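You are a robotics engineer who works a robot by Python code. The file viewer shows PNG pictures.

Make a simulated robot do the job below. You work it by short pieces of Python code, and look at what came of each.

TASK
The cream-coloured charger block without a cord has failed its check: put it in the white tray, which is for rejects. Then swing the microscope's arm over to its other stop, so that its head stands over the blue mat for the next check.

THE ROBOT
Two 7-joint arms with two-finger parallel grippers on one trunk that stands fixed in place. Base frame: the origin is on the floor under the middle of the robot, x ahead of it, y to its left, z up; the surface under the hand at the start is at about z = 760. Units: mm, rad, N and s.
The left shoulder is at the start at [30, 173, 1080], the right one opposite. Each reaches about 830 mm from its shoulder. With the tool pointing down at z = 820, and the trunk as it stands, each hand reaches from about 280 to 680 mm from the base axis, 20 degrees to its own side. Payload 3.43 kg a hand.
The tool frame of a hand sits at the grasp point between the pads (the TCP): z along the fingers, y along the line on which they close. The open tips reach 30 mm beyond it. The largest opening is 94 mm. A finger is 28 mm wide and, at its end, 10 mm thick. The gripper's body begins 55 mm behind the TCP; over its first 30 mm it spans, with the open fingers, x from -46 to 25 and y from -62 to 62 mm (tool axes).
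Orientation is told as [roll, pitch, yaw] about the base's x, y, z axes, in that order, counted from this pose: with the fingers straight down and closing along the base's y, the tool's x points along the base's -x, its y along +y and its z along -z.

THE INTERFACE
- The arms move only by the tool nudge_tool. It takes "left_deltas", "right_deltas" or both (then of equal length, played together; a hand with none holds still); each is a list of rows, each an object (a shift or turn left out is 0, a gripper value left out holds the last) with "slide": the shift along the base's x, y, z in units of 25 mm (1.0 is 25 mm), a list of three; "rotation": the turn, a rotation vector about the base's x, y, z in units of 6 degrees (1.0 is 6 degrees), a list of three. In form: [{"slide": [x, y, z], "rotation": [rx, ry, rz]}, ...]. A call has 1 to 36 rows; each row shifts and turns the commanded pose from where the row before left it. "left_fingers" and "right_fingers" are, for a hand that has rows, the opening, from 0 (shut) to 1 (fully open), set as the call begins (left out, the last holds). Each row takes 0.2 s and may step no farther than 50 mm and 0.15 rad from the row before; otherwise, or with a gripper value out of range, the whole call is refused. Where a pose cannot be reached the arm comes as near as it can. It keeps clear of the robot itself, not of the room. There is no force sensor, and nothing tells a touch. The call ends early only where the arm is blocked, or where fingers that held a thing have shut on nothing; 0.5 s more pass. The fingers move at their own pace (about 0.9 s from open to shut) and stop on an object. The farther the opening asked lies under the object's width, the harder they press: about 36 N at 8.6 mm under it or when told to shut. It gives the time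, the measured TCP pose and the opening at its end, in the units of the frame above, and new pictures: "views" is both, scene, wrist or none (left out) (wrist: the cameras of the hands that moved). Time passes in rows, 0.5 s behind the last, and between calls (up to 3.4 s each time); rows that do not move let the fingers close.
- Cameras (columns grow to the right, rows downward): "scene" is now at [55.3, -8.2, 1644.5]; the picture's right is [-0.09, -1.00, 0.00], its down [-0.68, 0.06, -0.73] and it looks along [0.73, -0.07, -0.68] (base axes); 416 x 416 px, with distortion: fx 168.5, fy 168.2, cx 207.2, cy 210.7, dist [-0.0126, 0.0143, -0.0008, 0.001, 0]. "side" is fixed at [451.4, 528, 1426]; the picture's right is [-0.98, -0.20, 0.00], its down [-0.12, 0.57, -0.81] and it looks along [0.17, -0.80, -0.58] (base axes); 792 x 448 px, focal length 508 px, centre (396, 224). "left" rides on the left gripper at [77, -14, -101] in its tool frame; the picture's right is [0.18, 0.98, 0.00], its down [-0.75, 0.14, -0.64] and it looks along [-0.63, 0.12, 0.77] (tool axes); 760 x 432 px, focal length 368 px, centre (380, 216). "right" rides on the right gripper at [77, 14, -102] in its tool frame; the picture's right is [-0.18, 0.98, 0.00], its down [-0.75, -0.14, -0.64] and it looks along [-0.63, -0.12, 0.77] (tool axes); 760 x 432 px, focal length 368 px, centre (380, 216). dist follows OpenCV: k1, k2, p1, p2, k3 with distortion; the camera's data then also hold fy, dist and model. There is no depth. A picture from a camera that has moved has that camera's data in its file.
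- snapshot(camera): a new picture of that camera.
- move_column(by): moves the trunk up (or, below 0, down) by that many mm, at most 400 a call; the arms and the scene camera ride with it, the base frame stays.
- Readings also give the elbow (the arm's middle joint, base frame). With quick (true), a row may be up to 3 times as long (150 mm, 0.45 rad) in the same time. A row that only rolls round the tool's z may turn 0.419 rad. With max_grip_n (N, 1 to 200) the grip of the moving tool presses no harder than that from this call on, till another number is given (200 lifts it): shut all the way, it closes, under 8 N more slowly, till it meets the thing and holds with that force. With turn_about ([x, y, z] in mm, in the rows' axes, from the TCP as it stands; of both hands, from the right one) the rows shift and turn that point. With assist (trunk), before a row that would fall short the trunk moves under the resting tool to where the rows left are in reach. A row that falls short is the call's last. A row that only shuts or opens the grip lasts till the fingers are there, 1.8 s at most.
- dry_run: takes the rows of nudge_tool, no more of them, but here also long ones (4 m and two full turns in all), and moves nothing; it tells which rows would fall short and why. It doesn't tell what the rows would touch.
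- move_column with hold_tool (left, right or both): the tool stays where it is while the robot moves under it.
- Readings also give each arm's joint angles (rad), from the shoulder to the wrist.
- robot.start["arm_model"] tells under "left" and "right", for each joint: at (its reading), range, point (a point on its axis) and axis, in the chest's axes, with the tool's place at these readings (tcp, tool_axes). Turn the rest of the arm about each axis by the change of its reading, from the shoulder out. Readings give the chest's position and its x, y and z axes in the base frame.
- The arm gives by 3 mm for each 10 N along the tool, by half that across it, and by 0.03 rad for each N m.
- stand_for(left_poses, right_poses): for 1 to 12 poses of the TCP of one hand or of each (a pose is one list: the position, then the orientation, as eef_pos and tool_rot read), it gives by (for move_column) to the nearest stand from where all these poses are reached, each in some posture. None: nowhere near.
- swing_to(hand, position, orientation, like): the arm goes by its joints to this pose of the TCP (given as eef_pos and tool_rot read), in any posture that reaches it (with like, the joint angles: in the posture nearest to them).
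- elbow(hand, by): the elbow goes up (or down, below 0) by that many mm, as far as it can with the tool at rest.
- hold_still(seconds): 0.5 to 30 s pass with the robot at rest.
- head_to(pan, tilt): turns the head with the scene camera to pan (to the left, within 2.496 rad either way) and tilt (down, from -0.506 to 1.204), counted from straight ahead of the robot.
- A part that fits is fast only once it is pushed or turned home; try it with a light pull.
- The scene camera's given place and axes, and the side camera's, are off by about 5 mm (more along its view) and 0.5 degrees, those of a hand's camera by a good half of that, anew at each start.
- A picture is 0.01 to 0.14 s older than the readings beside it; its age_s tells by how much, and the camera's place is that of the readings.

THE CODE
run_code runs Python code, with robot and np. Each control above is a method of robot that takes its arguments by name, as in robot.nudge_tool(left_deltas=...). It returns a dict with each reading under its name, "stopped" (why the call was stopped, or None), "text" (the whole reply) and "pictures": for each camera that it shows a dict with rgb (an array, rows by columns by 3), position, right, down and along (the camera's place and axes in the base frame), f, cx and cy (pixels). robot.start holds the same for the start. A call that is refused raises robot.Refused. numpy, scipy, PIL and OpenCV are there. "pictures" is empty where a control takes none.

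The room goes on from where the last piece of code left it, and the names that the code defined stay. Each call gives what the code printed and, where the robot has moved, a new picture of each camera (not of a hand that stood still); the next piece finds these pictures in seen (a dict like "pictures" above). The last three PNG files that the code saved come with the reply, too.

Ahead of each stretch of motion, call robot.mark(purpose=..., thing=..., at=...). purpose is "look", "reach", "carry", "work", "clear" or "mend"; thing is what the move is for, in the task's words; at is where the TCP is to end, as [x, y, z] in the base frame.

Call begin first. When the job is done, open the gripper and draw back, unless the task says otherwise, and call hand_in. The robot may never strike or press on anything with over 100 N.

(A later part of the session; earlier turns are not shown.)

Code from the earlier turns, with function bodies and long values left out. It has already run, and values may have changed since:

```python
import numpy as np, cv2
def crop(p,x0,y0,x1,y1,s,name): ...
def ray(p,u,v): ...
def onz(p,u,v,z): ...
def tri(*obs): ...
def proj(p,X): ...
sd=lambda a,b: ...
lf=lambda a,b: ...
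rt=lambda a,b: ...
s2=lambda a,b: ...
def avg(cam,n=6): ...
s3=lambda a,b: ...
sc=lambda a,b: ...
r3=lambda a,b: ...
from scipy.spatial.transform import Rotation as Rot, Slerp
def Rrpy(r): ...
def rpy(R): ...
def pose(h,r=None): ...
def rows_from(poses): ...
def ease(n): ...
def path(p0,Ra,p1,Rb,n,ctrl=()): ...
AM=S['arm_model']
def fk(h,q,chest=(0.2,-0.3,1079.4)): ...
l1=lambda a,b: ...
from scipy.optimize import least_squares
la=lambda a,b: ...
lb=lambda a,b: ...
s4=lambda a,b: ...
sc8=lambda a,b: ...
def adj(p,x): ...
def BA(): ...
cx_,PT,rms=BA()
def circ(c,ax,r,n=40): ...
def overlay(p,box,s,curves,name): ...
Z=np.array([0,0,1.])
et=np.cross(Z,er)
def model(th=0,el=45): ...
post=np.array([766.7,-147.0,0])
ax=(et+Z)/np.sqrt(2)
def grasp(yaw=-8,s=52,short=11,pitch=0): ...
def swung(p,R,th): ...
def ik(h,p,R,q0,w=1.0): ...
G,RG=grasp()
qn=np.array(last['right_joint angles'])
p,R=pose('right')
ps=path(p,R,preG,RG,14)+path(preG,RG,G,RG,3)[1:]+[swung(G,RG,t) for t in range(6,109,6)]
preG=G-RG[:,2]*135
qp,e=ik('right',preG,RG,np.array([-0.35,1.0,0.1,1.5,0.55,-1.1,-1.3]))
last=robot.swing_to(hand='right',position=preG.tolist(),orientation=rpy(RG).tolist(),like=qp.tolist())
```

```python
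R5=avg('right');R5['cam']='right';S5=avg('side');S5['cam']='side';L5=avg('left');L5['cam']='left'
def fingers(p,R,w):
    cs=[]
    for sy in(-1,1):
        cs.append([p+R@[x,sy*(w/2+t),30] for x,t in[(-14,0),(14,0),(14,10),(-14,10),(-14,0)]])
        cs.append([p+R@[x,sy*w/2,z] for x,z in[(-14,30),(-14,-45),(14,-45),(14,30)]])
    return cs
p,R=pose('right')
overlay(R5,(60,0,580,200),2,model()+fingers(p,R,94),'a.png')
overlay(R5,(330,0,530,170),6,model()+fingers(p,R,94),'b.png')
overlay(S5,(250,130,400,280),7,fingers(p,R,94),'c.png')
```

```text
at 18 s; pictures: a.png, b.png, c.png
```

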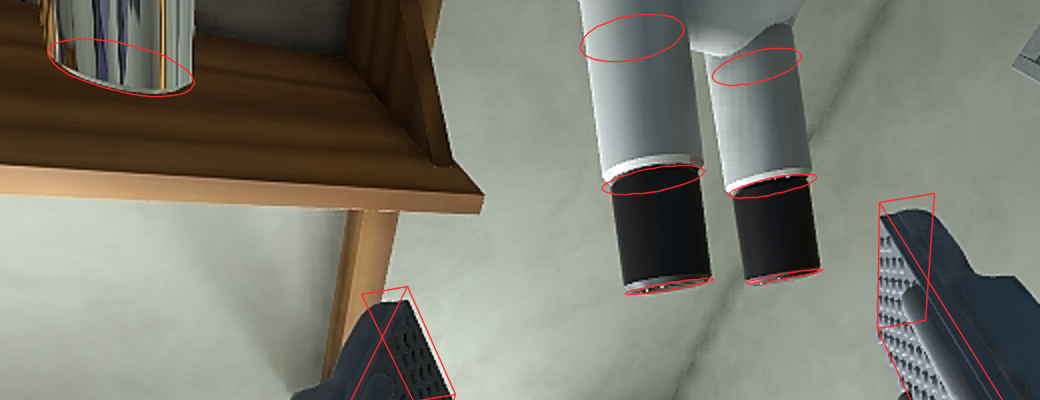

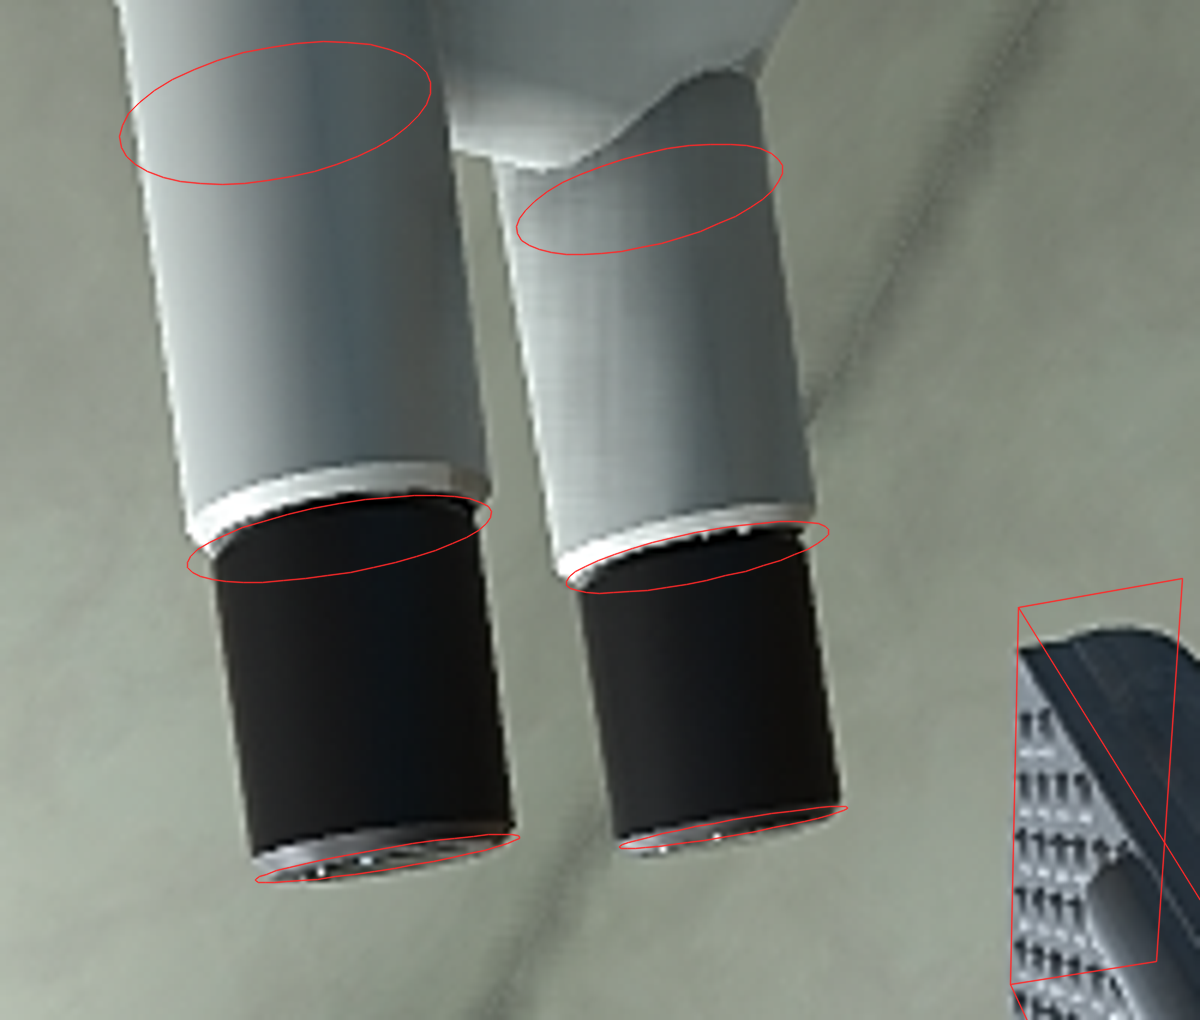

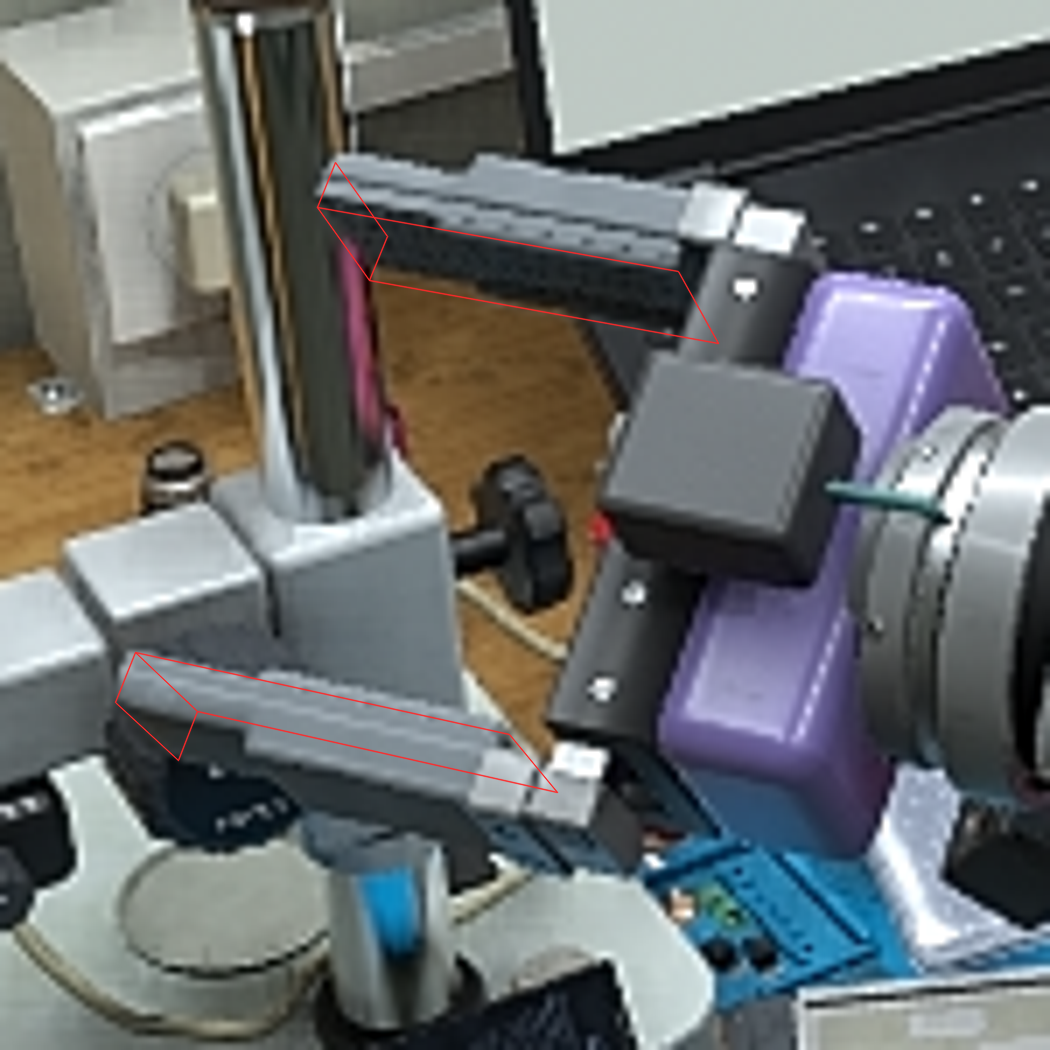

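```python
G=G-RG[:,1]*0.5
rows=rows_from(path(preG,RG,G,RG,8))
print(robot.dry_run(right_deltas=rows)['text'])
robot.mark(purpose='reach',thing="microscope's head",at=G.round(0).tolist())
last=robot.nudge_tool(right_deltas=rows,right_fingers=0.55)
print(last['text'],G)
```

```text
every row is in reach
time_s: 19.7
left_eef_pos: [470.3, 270.6, 1087.9]
left_tool_rot: [0.005, -0.906, -0.733]
left_gripper_width: 49.2
left_joint angles: [-0.101, 0.15, -0.581, 1.97, -2.194, -0.794, 1.227]
left_elbow: [110.0, 291.0, 1371.2]
right_eef_pos: [816.6, -17.3, 1067.7]
right_tool_rot: [-1.565, -1.0, 1.423]
right_gripper_width: 52.3
right_joint angles: [-0.274, 1.396, 0.037, 0.614, 0.735, -0.641, -1.602]
right_elbow: [339.4, -96.9, 1130.3]
right joints allow a turn about the tool's z of: [5.411, -1.571]
trunk travel left (down, up): [-196.0, 214.0]
chest position: [-1.3, 0.6, 1079.8]
chest axes: [[1.0, 0.0, 0.0001], [0.0, 1.0, 0.0], [-0.0001, 0.0, 1.0]]
head pan, tilt: [-0.094, 0.745] [ 816.501  -16.5   1067.959]
at 20 s; pictures: scene, right, side
```

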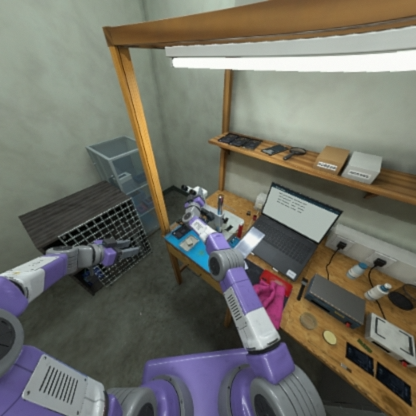

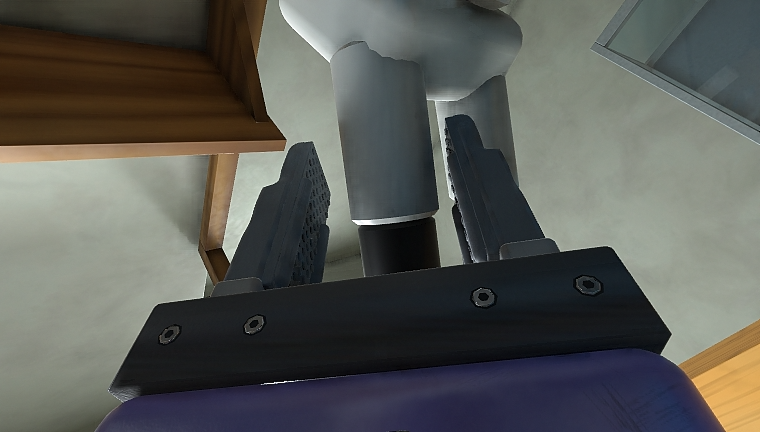

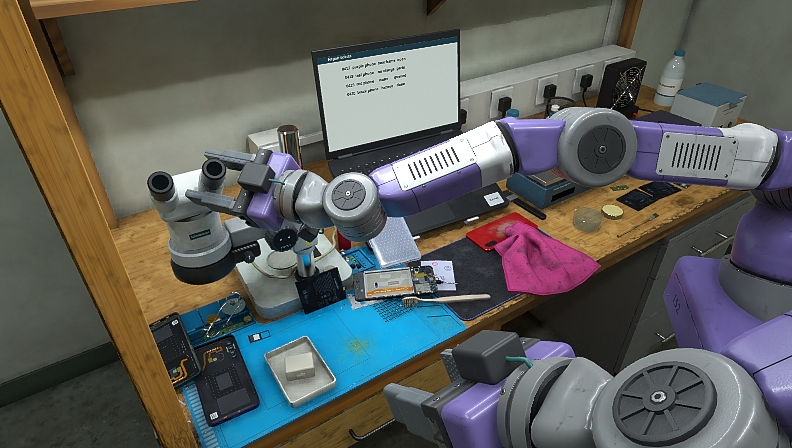

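```python
R6=avg('right',3);R6['cam']='right';S6=avg('side',3);S6['cam']='side';L6=avg('left',3);L6['cam']='left'
p,R=pose('right')
overlay(R6,(270,20,530,290),4,model()+fingers(p,R,52.3),'a.png')
overlay(S6,(170,135,280,235),9,model()[:3]+fingers(p,R,52.3),'b.png')
crop(S6,170,135,280,235,9,'c.png')
print(R.T@(PT['eyeR']-ax*52-p))
```

```text
[-0.688  1.026 10.786]
at 20 s; pictures: a.png, b.png, c.png
```

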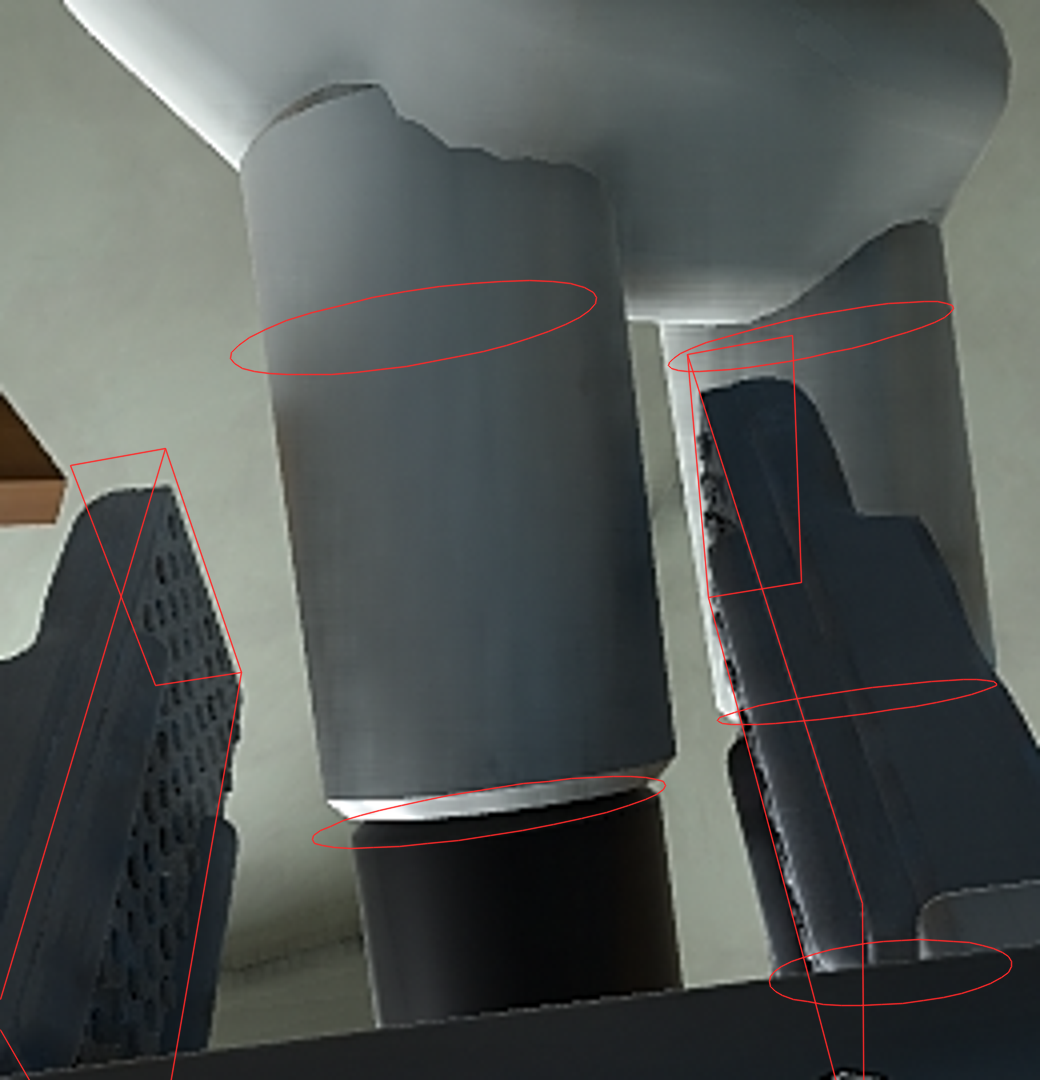

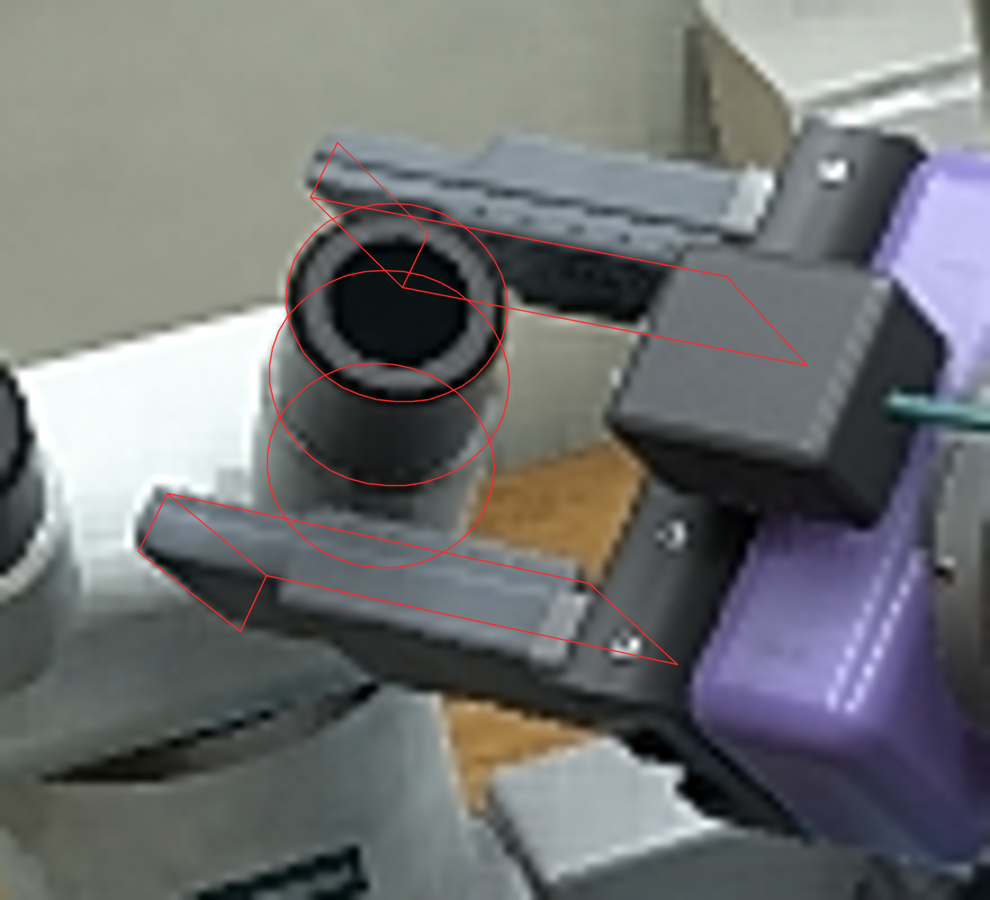

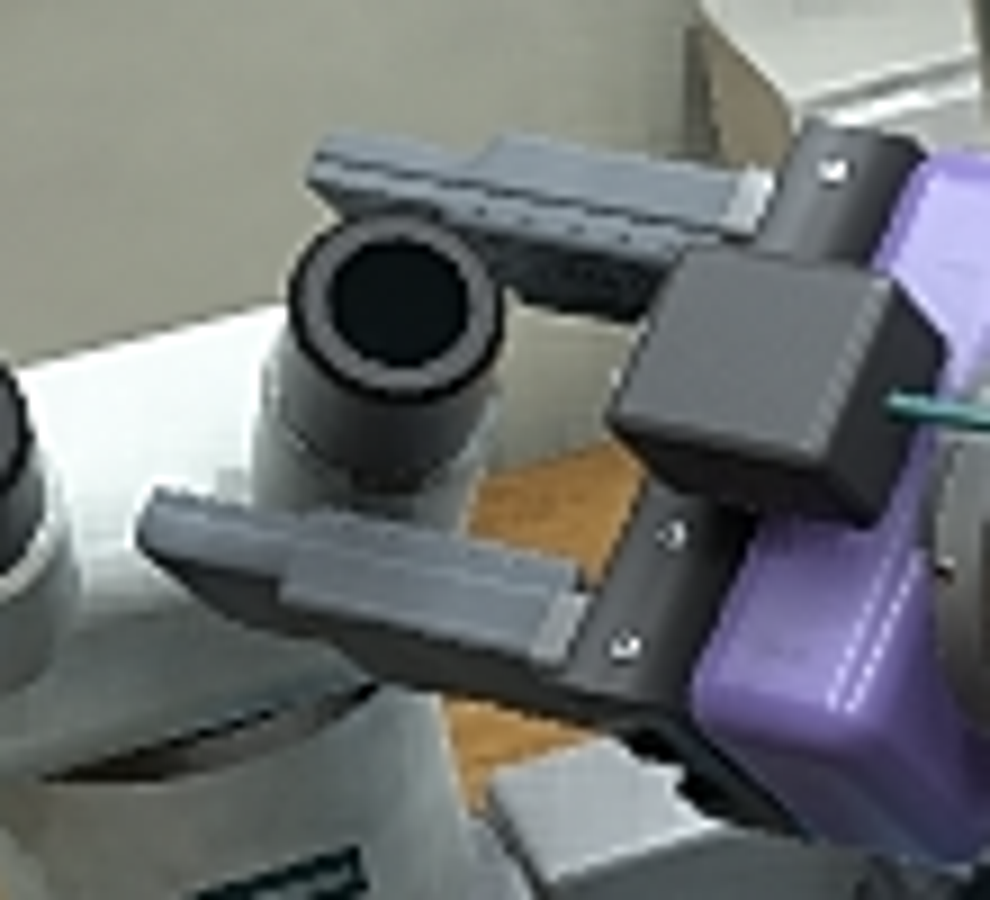

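```python
G2=G+RG[:,1]*2.2;RG2=RG@Rot.from_rotvec([0,0,np.radians(2.2)]).as_matrix()
robot.mark(purpose='reach',thing="microscope's head",at=G2.round(0).tolist())
last=robot.nudge_tool(right_deltas=rows_from([(G,RG),(G2,RG2)])+[{},{},{}],right_fingers=0,max_grip_n=13)
print(last['text'],G2,rpy(RG2))
```

```text
time_s: 20.9
left_eef_pos: [470.3, 270.6, 1087.8]
left_tool_rot: [0.005, -0.906, -0.733]
left_gripper_width: 49.2
left_joint angles: [-0.099, 0.15, -0.579, 1.97, -2.194, -0.794, 1.227]
left_elbow: [110.0, 291.0, 1371.2]
right_eef_pos: [815.8, -14.9, 1067.3]
right_tool_rot: [-1.574, -1.043, 1.433]
right_gripper_width: 40.1
right_joint angles: [-0.274, 1.408, 0.044, 0.602, 0.724, -0.644, -1.56]
right_elbow: [342.2, -96.1, 1126.3]
right joints allow a turn about the tool's z of: [5.411, -1.571]
trunk travel left (down, up): [-196.0, 214.0]
chest position: [-1.3, 0.6, 1079.8]
chest axes: [[1.0, 0.0, 0.0001], [0.0, 1.0, 0.0], [-0.0001, 0.0, 1.0]]
head pan, tilt: [-0.094, 0.745] [ 816.759  -14.664 1066.775] [-1.571 -1.041  1.431]
at 21 s; pictures: scene, right, side
```

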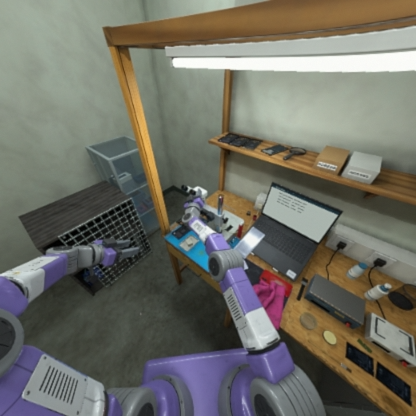

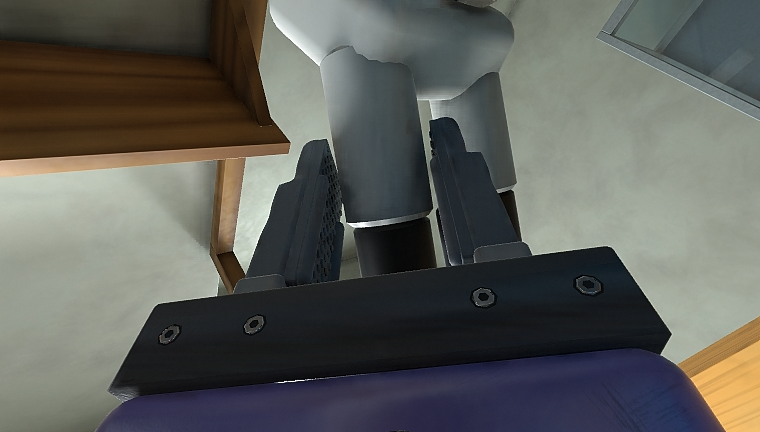

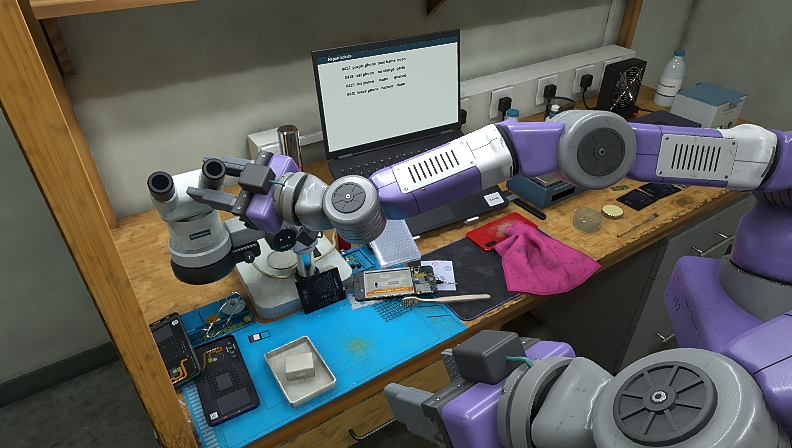

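```python
r=robot.snapshot(camera='right');print(r['text'])
last=robot.hold_still(seconds=0.5);print(last['right_gripper_width'],last['right_eef_pos'],last['right_tool_rot'])
R7=avg('right',3);R7['cam']='right';S7=avg('side',3);S7['cam']='side';L7=avg('left',3);L7['cam']='left'
crop(R7,270,20,530,290,4,'a.png');crop(S7,140,135,280,235,7,'b.png');crop(L7,300,120,440,240,7,'c.png')
```

```text
taken
38.0 [815.8, -14.7, 1067.1] [-1.574, -1.041, 1.431]
at 21 s; pictures: scene, side, a.png, b.png, c.png
```

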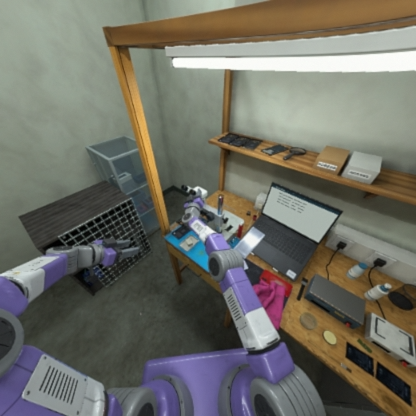

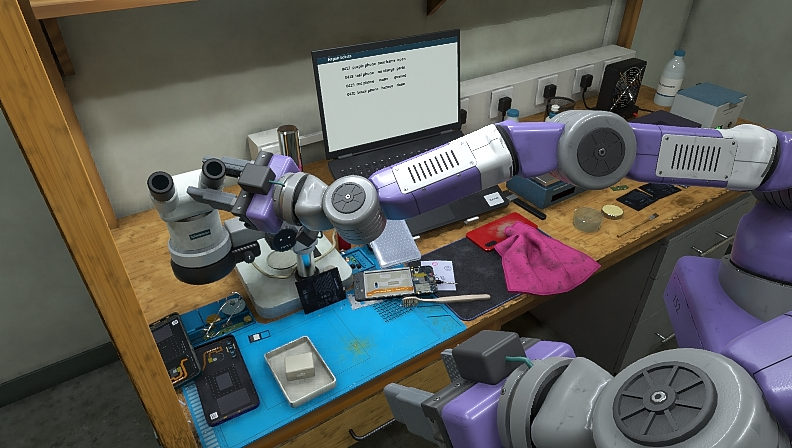

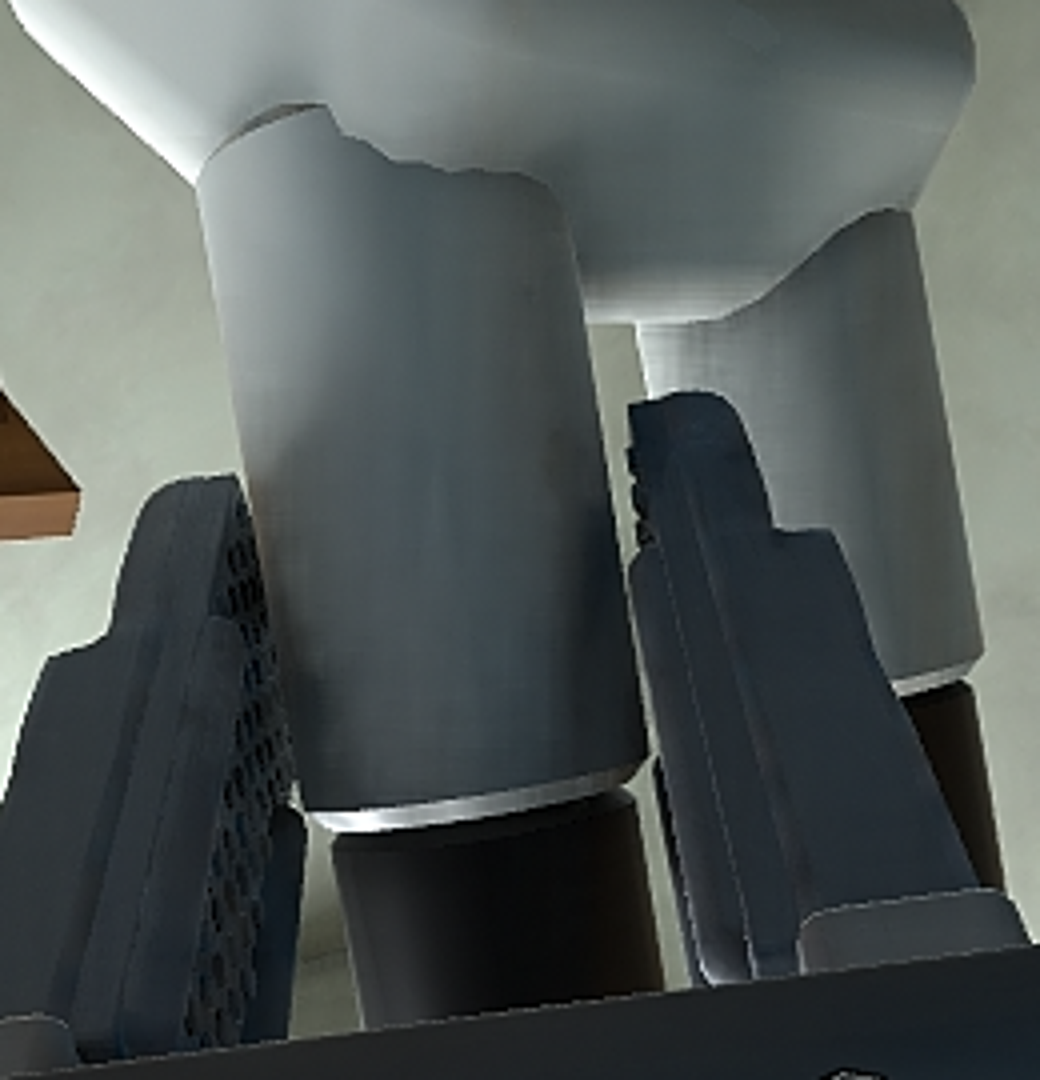

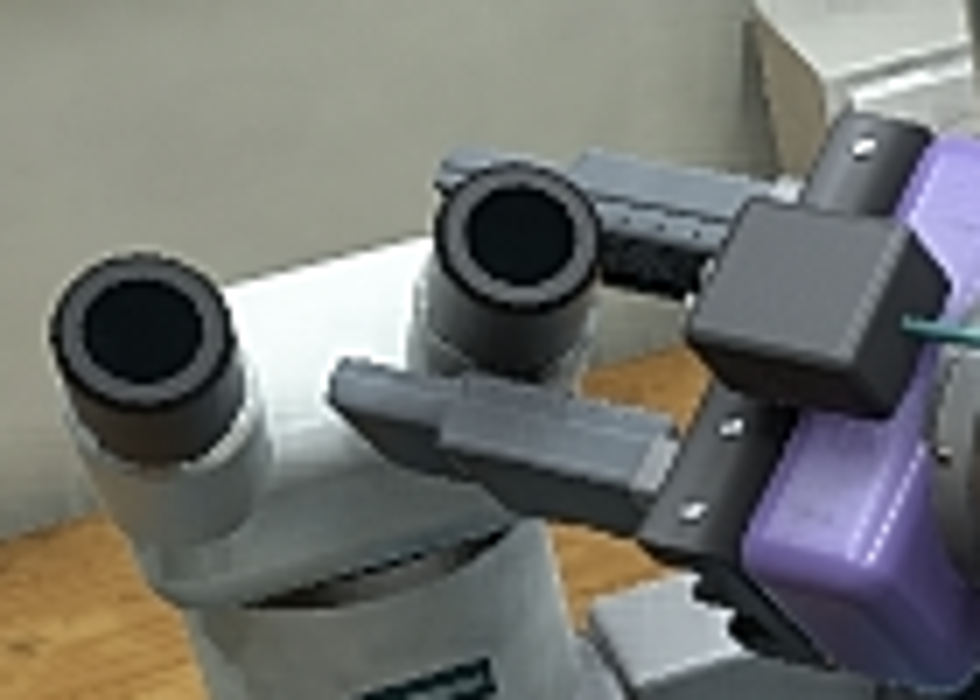

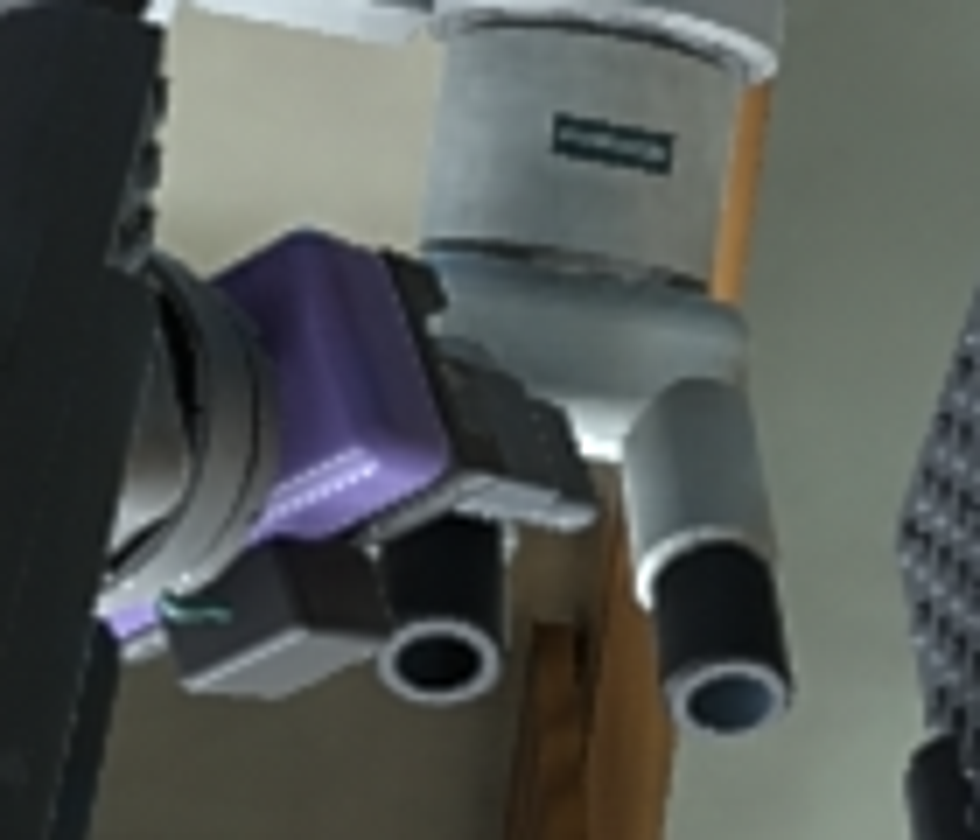

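```python
last=robot.nudge_tool(right_deltas=[{}],right_fingers=0,max_grip_n=13);print(last['time_s'],last['right_gripper_width'],last['right_eef_pos'],last['right_tool_rot'])
```

```text
21.7 38.0 [815.8, -14.7, 1067.1] [-1.574, -1.041, 1.433]
at 22 s; pictures: scene, side
```

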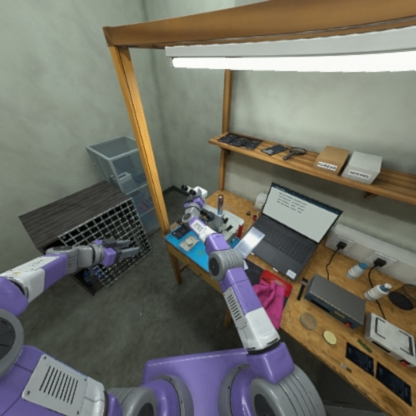

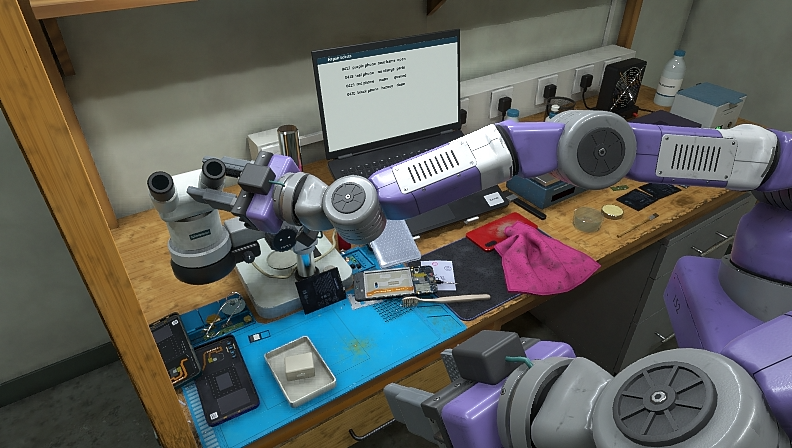

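```python
th_cmd=0.
def arc_to(th,n):
    global th_cmd,last
    ps=[swung(G2,RG2,th_cmd+(th-th_cmd)*s) for s in ease(n)]
    last=robot.nudge_tool(right_deltas=rows_from(ps),views='wrist')
    th_cmd=th
    return report()
def edge(im):
    g=cv2.GaussianBlur(cv2.cvtColor(im,cv2.COLOR_RGB2GRAY).astype(np.float32),(0,0),1.0)
    return np.sqrt(np.hypot(cv2.Sobel(g,cv2.CV_32F,1,0),cv2.Sobel(g,cv2.CV_32F,0,1)))
def slip(im):
    out=[]
    for x0,y0,x1,y1 in [(352,200,426,245),(315,35,415,80)]:
        m=cv2.matchTemplate(edge(im)[y0-30:y1+30,x0-25:x1+25],edge(R7['rgb'])[y0:y1,x0:x1],cv2.TM_CCOEFF_NORMED)
        _,v,_,l=cv2.minMaxLoc(m);out.append((l[0]-25,l[1]-30,round(v,2)))
    return out
def report():
    p,R=pose('right');pc,Rc=swung(G2,RG2,th_cmd)
    e=Rc.T@(p-pc);sl=slip(last['pictures']['right']['rgb'])
    print(th_cmd,'err(tool)',e.round(1),'rot',Rot.from_matrix(R@Rc.T).as_rotvec(),'w',last['right_gripper_width'],'slip px',sl,last['stopped'],'chest',last['chest position'],last['right_joint angles'])
    return e,sl
robot.mark(purpose='work',thing="microscope's arm",at=swung(G2,RG2,6)[0].round(0).tolist())
arc_to(6,4)
```

```text
6 err(tool) [0.9 0.2 0.8] rot [ 0.002 -0.001  0.   ] w 38.1 slip px [(0, 0, 0.95), (-1, 0, 0.96)] None chest [-0.9, 0.5, 1079.8] [-0.255, 1.279, 0.03, 0.857, 0.501, -0.649, -1.323]
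at 24 s; pictures: scene, right, side
```

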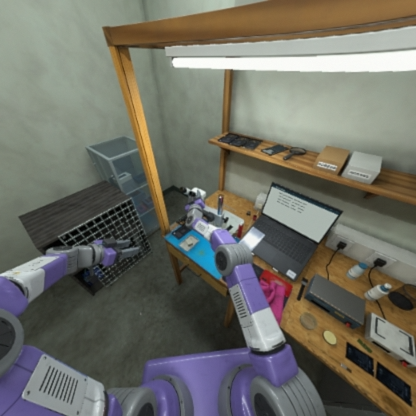

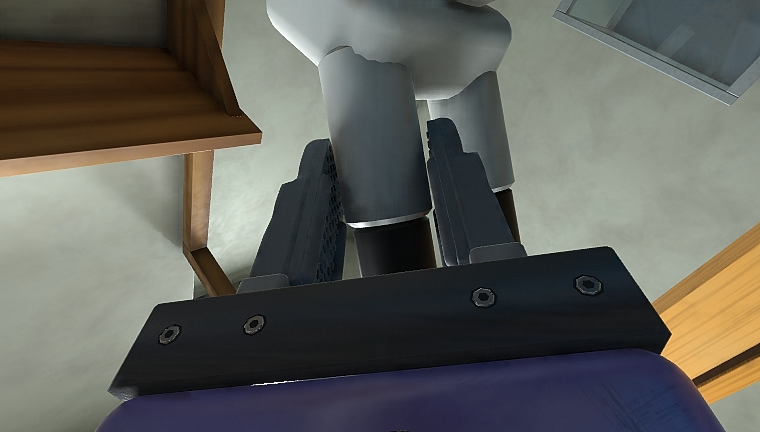

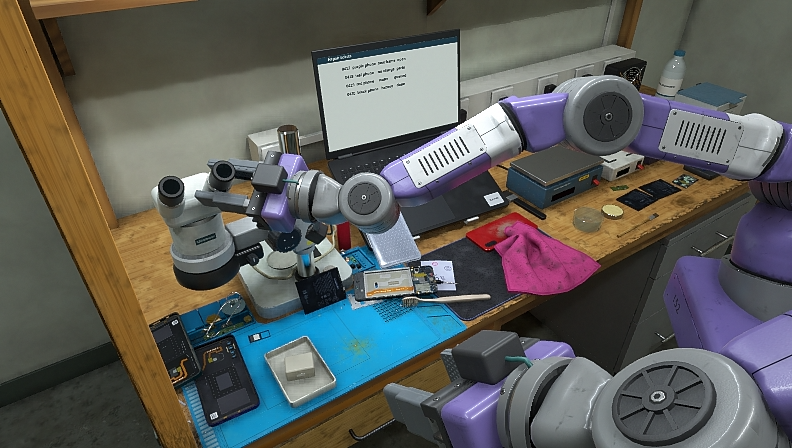

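```python
print(robot.dry_run(right_deltas=rows_from([swung(G2,RG2,t) for t in range(6,97,3)]))['text'])
robot.mark(purpose='work',thing="microscope's arm",at=swung(G2,RG2,43)[0].round(0).tolist())
arc_to(43,13)
```

```text
every row is in reach
43 err(tool) [-2.8 -2.9  0.1] rot [-0.008 -0.01   0.002] w 34.3 slip px [(-5, -27, 0.73), (-5, -23, 0.59)] None chest [-1.6, 0.4, 1079.8] [0.155, 0.97, 0.354, 1.417, -0.853, -0.595, -0.499]
at 27 s; pictures: scene, right, side
```

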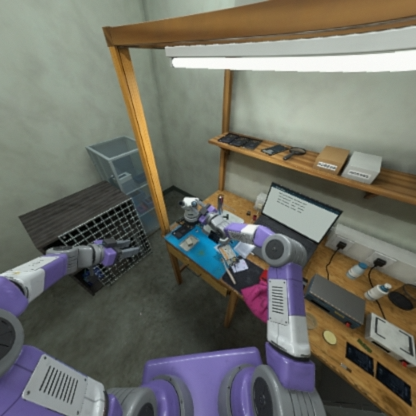

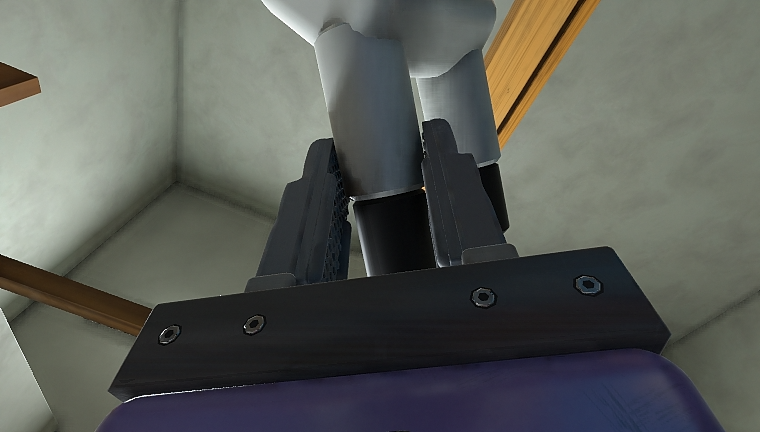

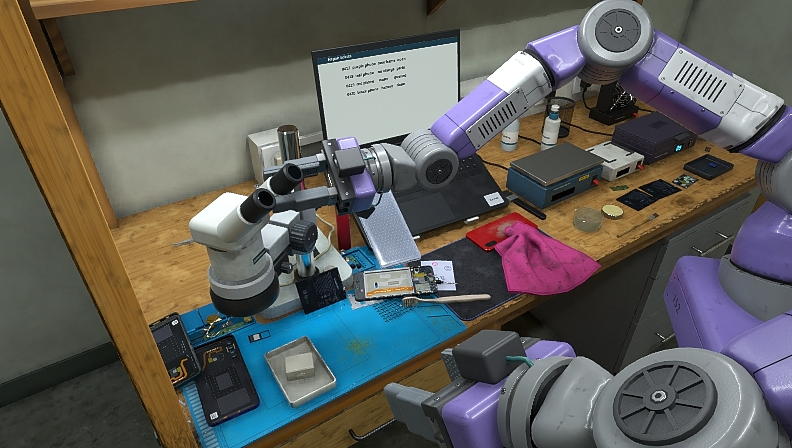

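```python
R8=avg('right',3);R8['cam']='right';S8=avg('side',3);S8['cam']='side';L8=avg('left',3);L8['cam']='left'
p,R=pose('right')
crop(S8,170,130,370,330,5,'a.png');crop(L8,220,20,440,260,4,'b.png')
overlay(R8,(270,0,530,270),4,model(38)+fingers(p,R,34.3),'c.png')
for th in (34,36,38,40,42):
    print(th,[((proj(adj(S8,cx_),swung(PT[n],RG,th)[0])-[170,130])*5).round(0) for n in('eyeR','eyeL')],R.T@(swung(PT['eyeR']-ax*52,RG,th)[0]-p))
print(last['text'])
```

```text
34 [array([572., 217.]), array([404., 345.])] [ 7.154 -5.821 31.682]
36 [array([594., 215.]), array([437., 345.])] [ 6.041 -4.004 27.17 ]
38 [array([616., 213.]), array([470., 345.])] [ 5.009 -2.324 22.587]
40 [array([638., 210.]), array([502., 343.])] [ 4.061 -0.782 17.938]
42 [array([660., 207.]), array([535., 341.])] [ 3.197  0.62  13.229]
time_s: 26.9
left_eef_pos: [468.9, 270.1, 1088.5]
left_tool_rot: [0.005, -0.906, -0.733]
left_gripper_width: 49.2
left_joint angles: [-0.099, 0.15, -0.579, 1.97, -2.194, -0.794, 1.227]
left_elbow: [110.0, 291.0, 1371.2]
right_eef_pos: [713.8, -16.9, 1070.7]
right_tool_rot: [-1.578, -1.029, 2.19]
right_gripper_width: 34.3
right_joint angles: [0.155, 0.97, 0.354, 1.417, -0.853, -0.595, -0.499]
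right_elbow: [313.6, -255.9, 1215.2]
right joints allow a turn about the tool's z of: [6.283, -4.189]
trunk travel left (down, up): [-196.0, 214.0]
chest position: [-1.6, 0.4, 1079.8]
chest axes: [[1.0, 0.0, 0.0004], [0.0, 1.0, 0.0002], [-0.0004, -0.0002, 1.0]]
head pan, tilt: [-0.094, 0.745]
at 27 s; pictures: a.png, b.png, c.png
```

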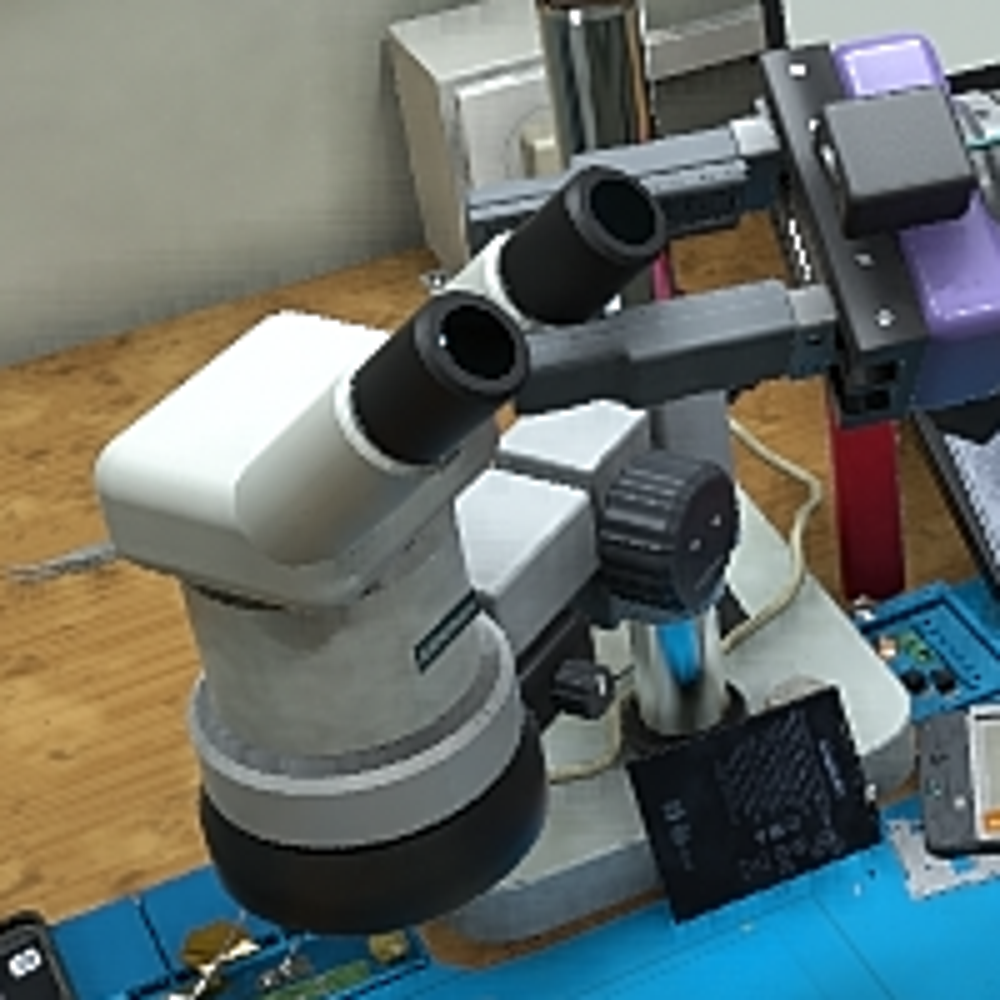

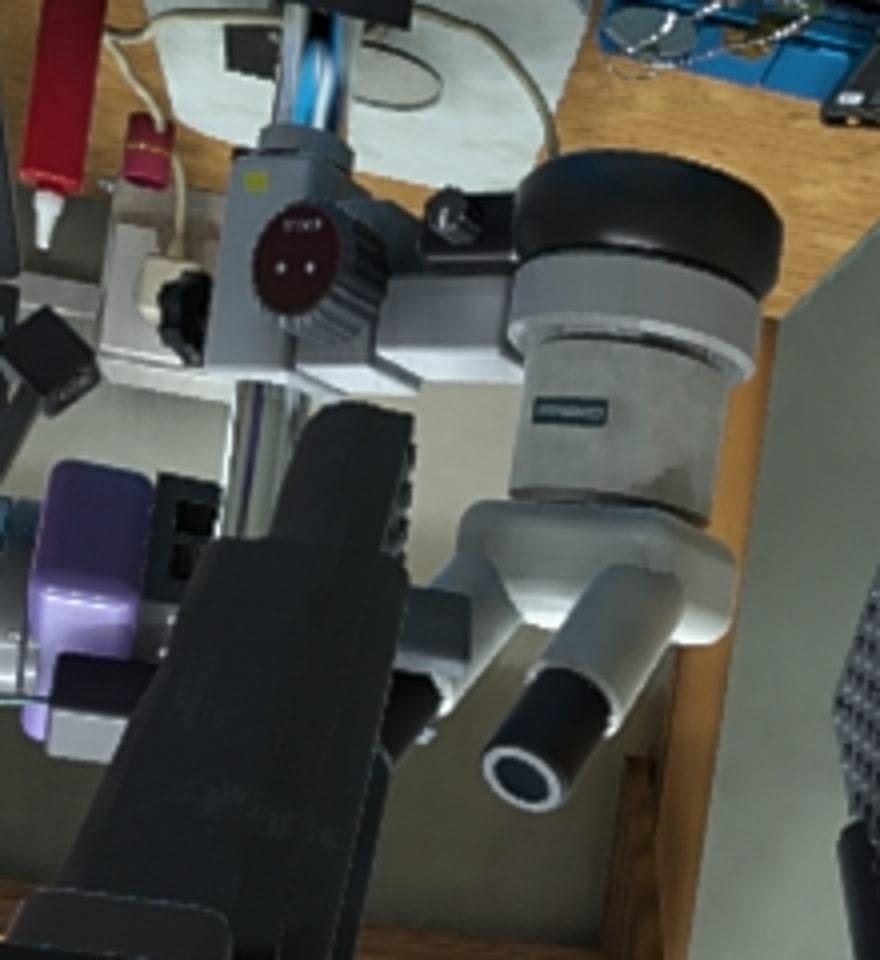

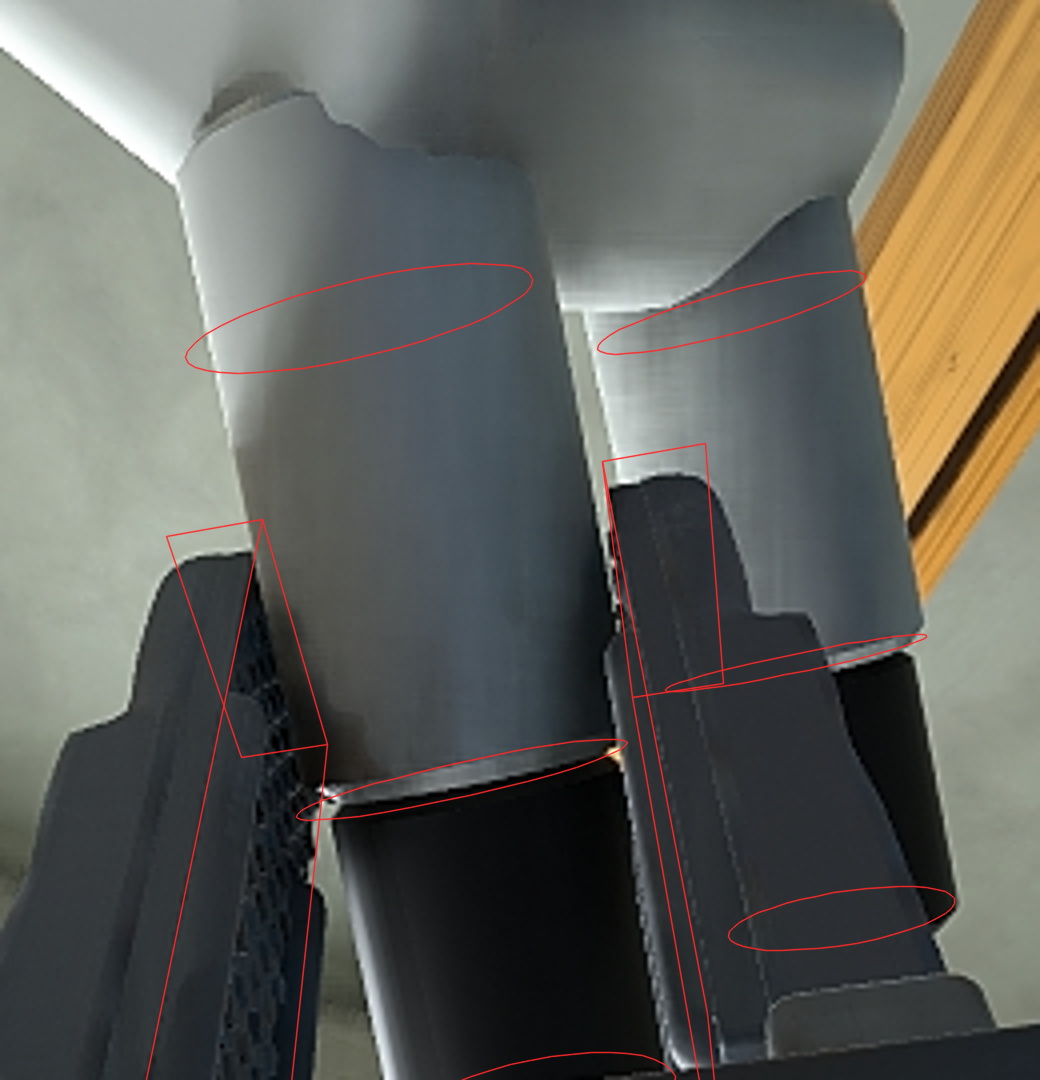

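```python
def eye_angle(S_,th0):
    # centre of the dark bore of the outer eyepiece in the side picture
    q=adj(S_,cx_);best=None
    return [proj(q,swung(PT[n],RG,th0)[0]) for n in('eyeR','eyeL')]
pc,Rc=swung(G2,RG2,43)
pm,Rm=pose('right')
pn=pc+(pm-pc)*0.8
G2,RG2=swung(pn,Rc,-43)
robot.mark(purpose='work',thing="microscope's arm",at=swung(G2,RG2,45.5)[0].round(0).tolist())
ps=[(pc,Rc),((pc+pn)/2,Rc),(pn,Rc)]+[swung(G2,RG2,t) for t in (43.3,43.9,44.5,45.1,45.5)]
last=robot.nudge_tool(right_deltas=rows_from(ps),right_fingers=0,max_grip_n=28,views='wrist');th_cmd=45.5
R7o=R7;R7=R8
def slip(im):
    out=[]
    for x0,y0,x1,y1 in [(352,175,420,220),(312,22,415,70)]:
        m=cv2.matchTemplate(edge(im)[y0-22:y1+22,x0-25:x1+25],edge(R7['rgb'])[y0:y1,x0:x1],cv2.TM_CCOEFF_NORMED)
        _,v,_,l=cv2.minMaxLoc(m);out.append((l[0]-25,l[1]-22,round(v,2)))
    return out
report()
S9=avg('side',3);S9['cam']='side';crop(S9,170,130,370,330,5,'a.png')
```

```text
45.5 err(tool) [-0.2 -0.9 -0.3] rot [-0.011 -0.012 -0.004] w 34.2 slip px [(0, 0, 0.98), (0, 0, 0.96)] None chest [-1.1, 0.4, 1079.8] [0.183, 0.963, 0.372, 1.426, -0.949, -0.593, -0.435]
at 28 s; pictures: scene, right, side, a.png
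```

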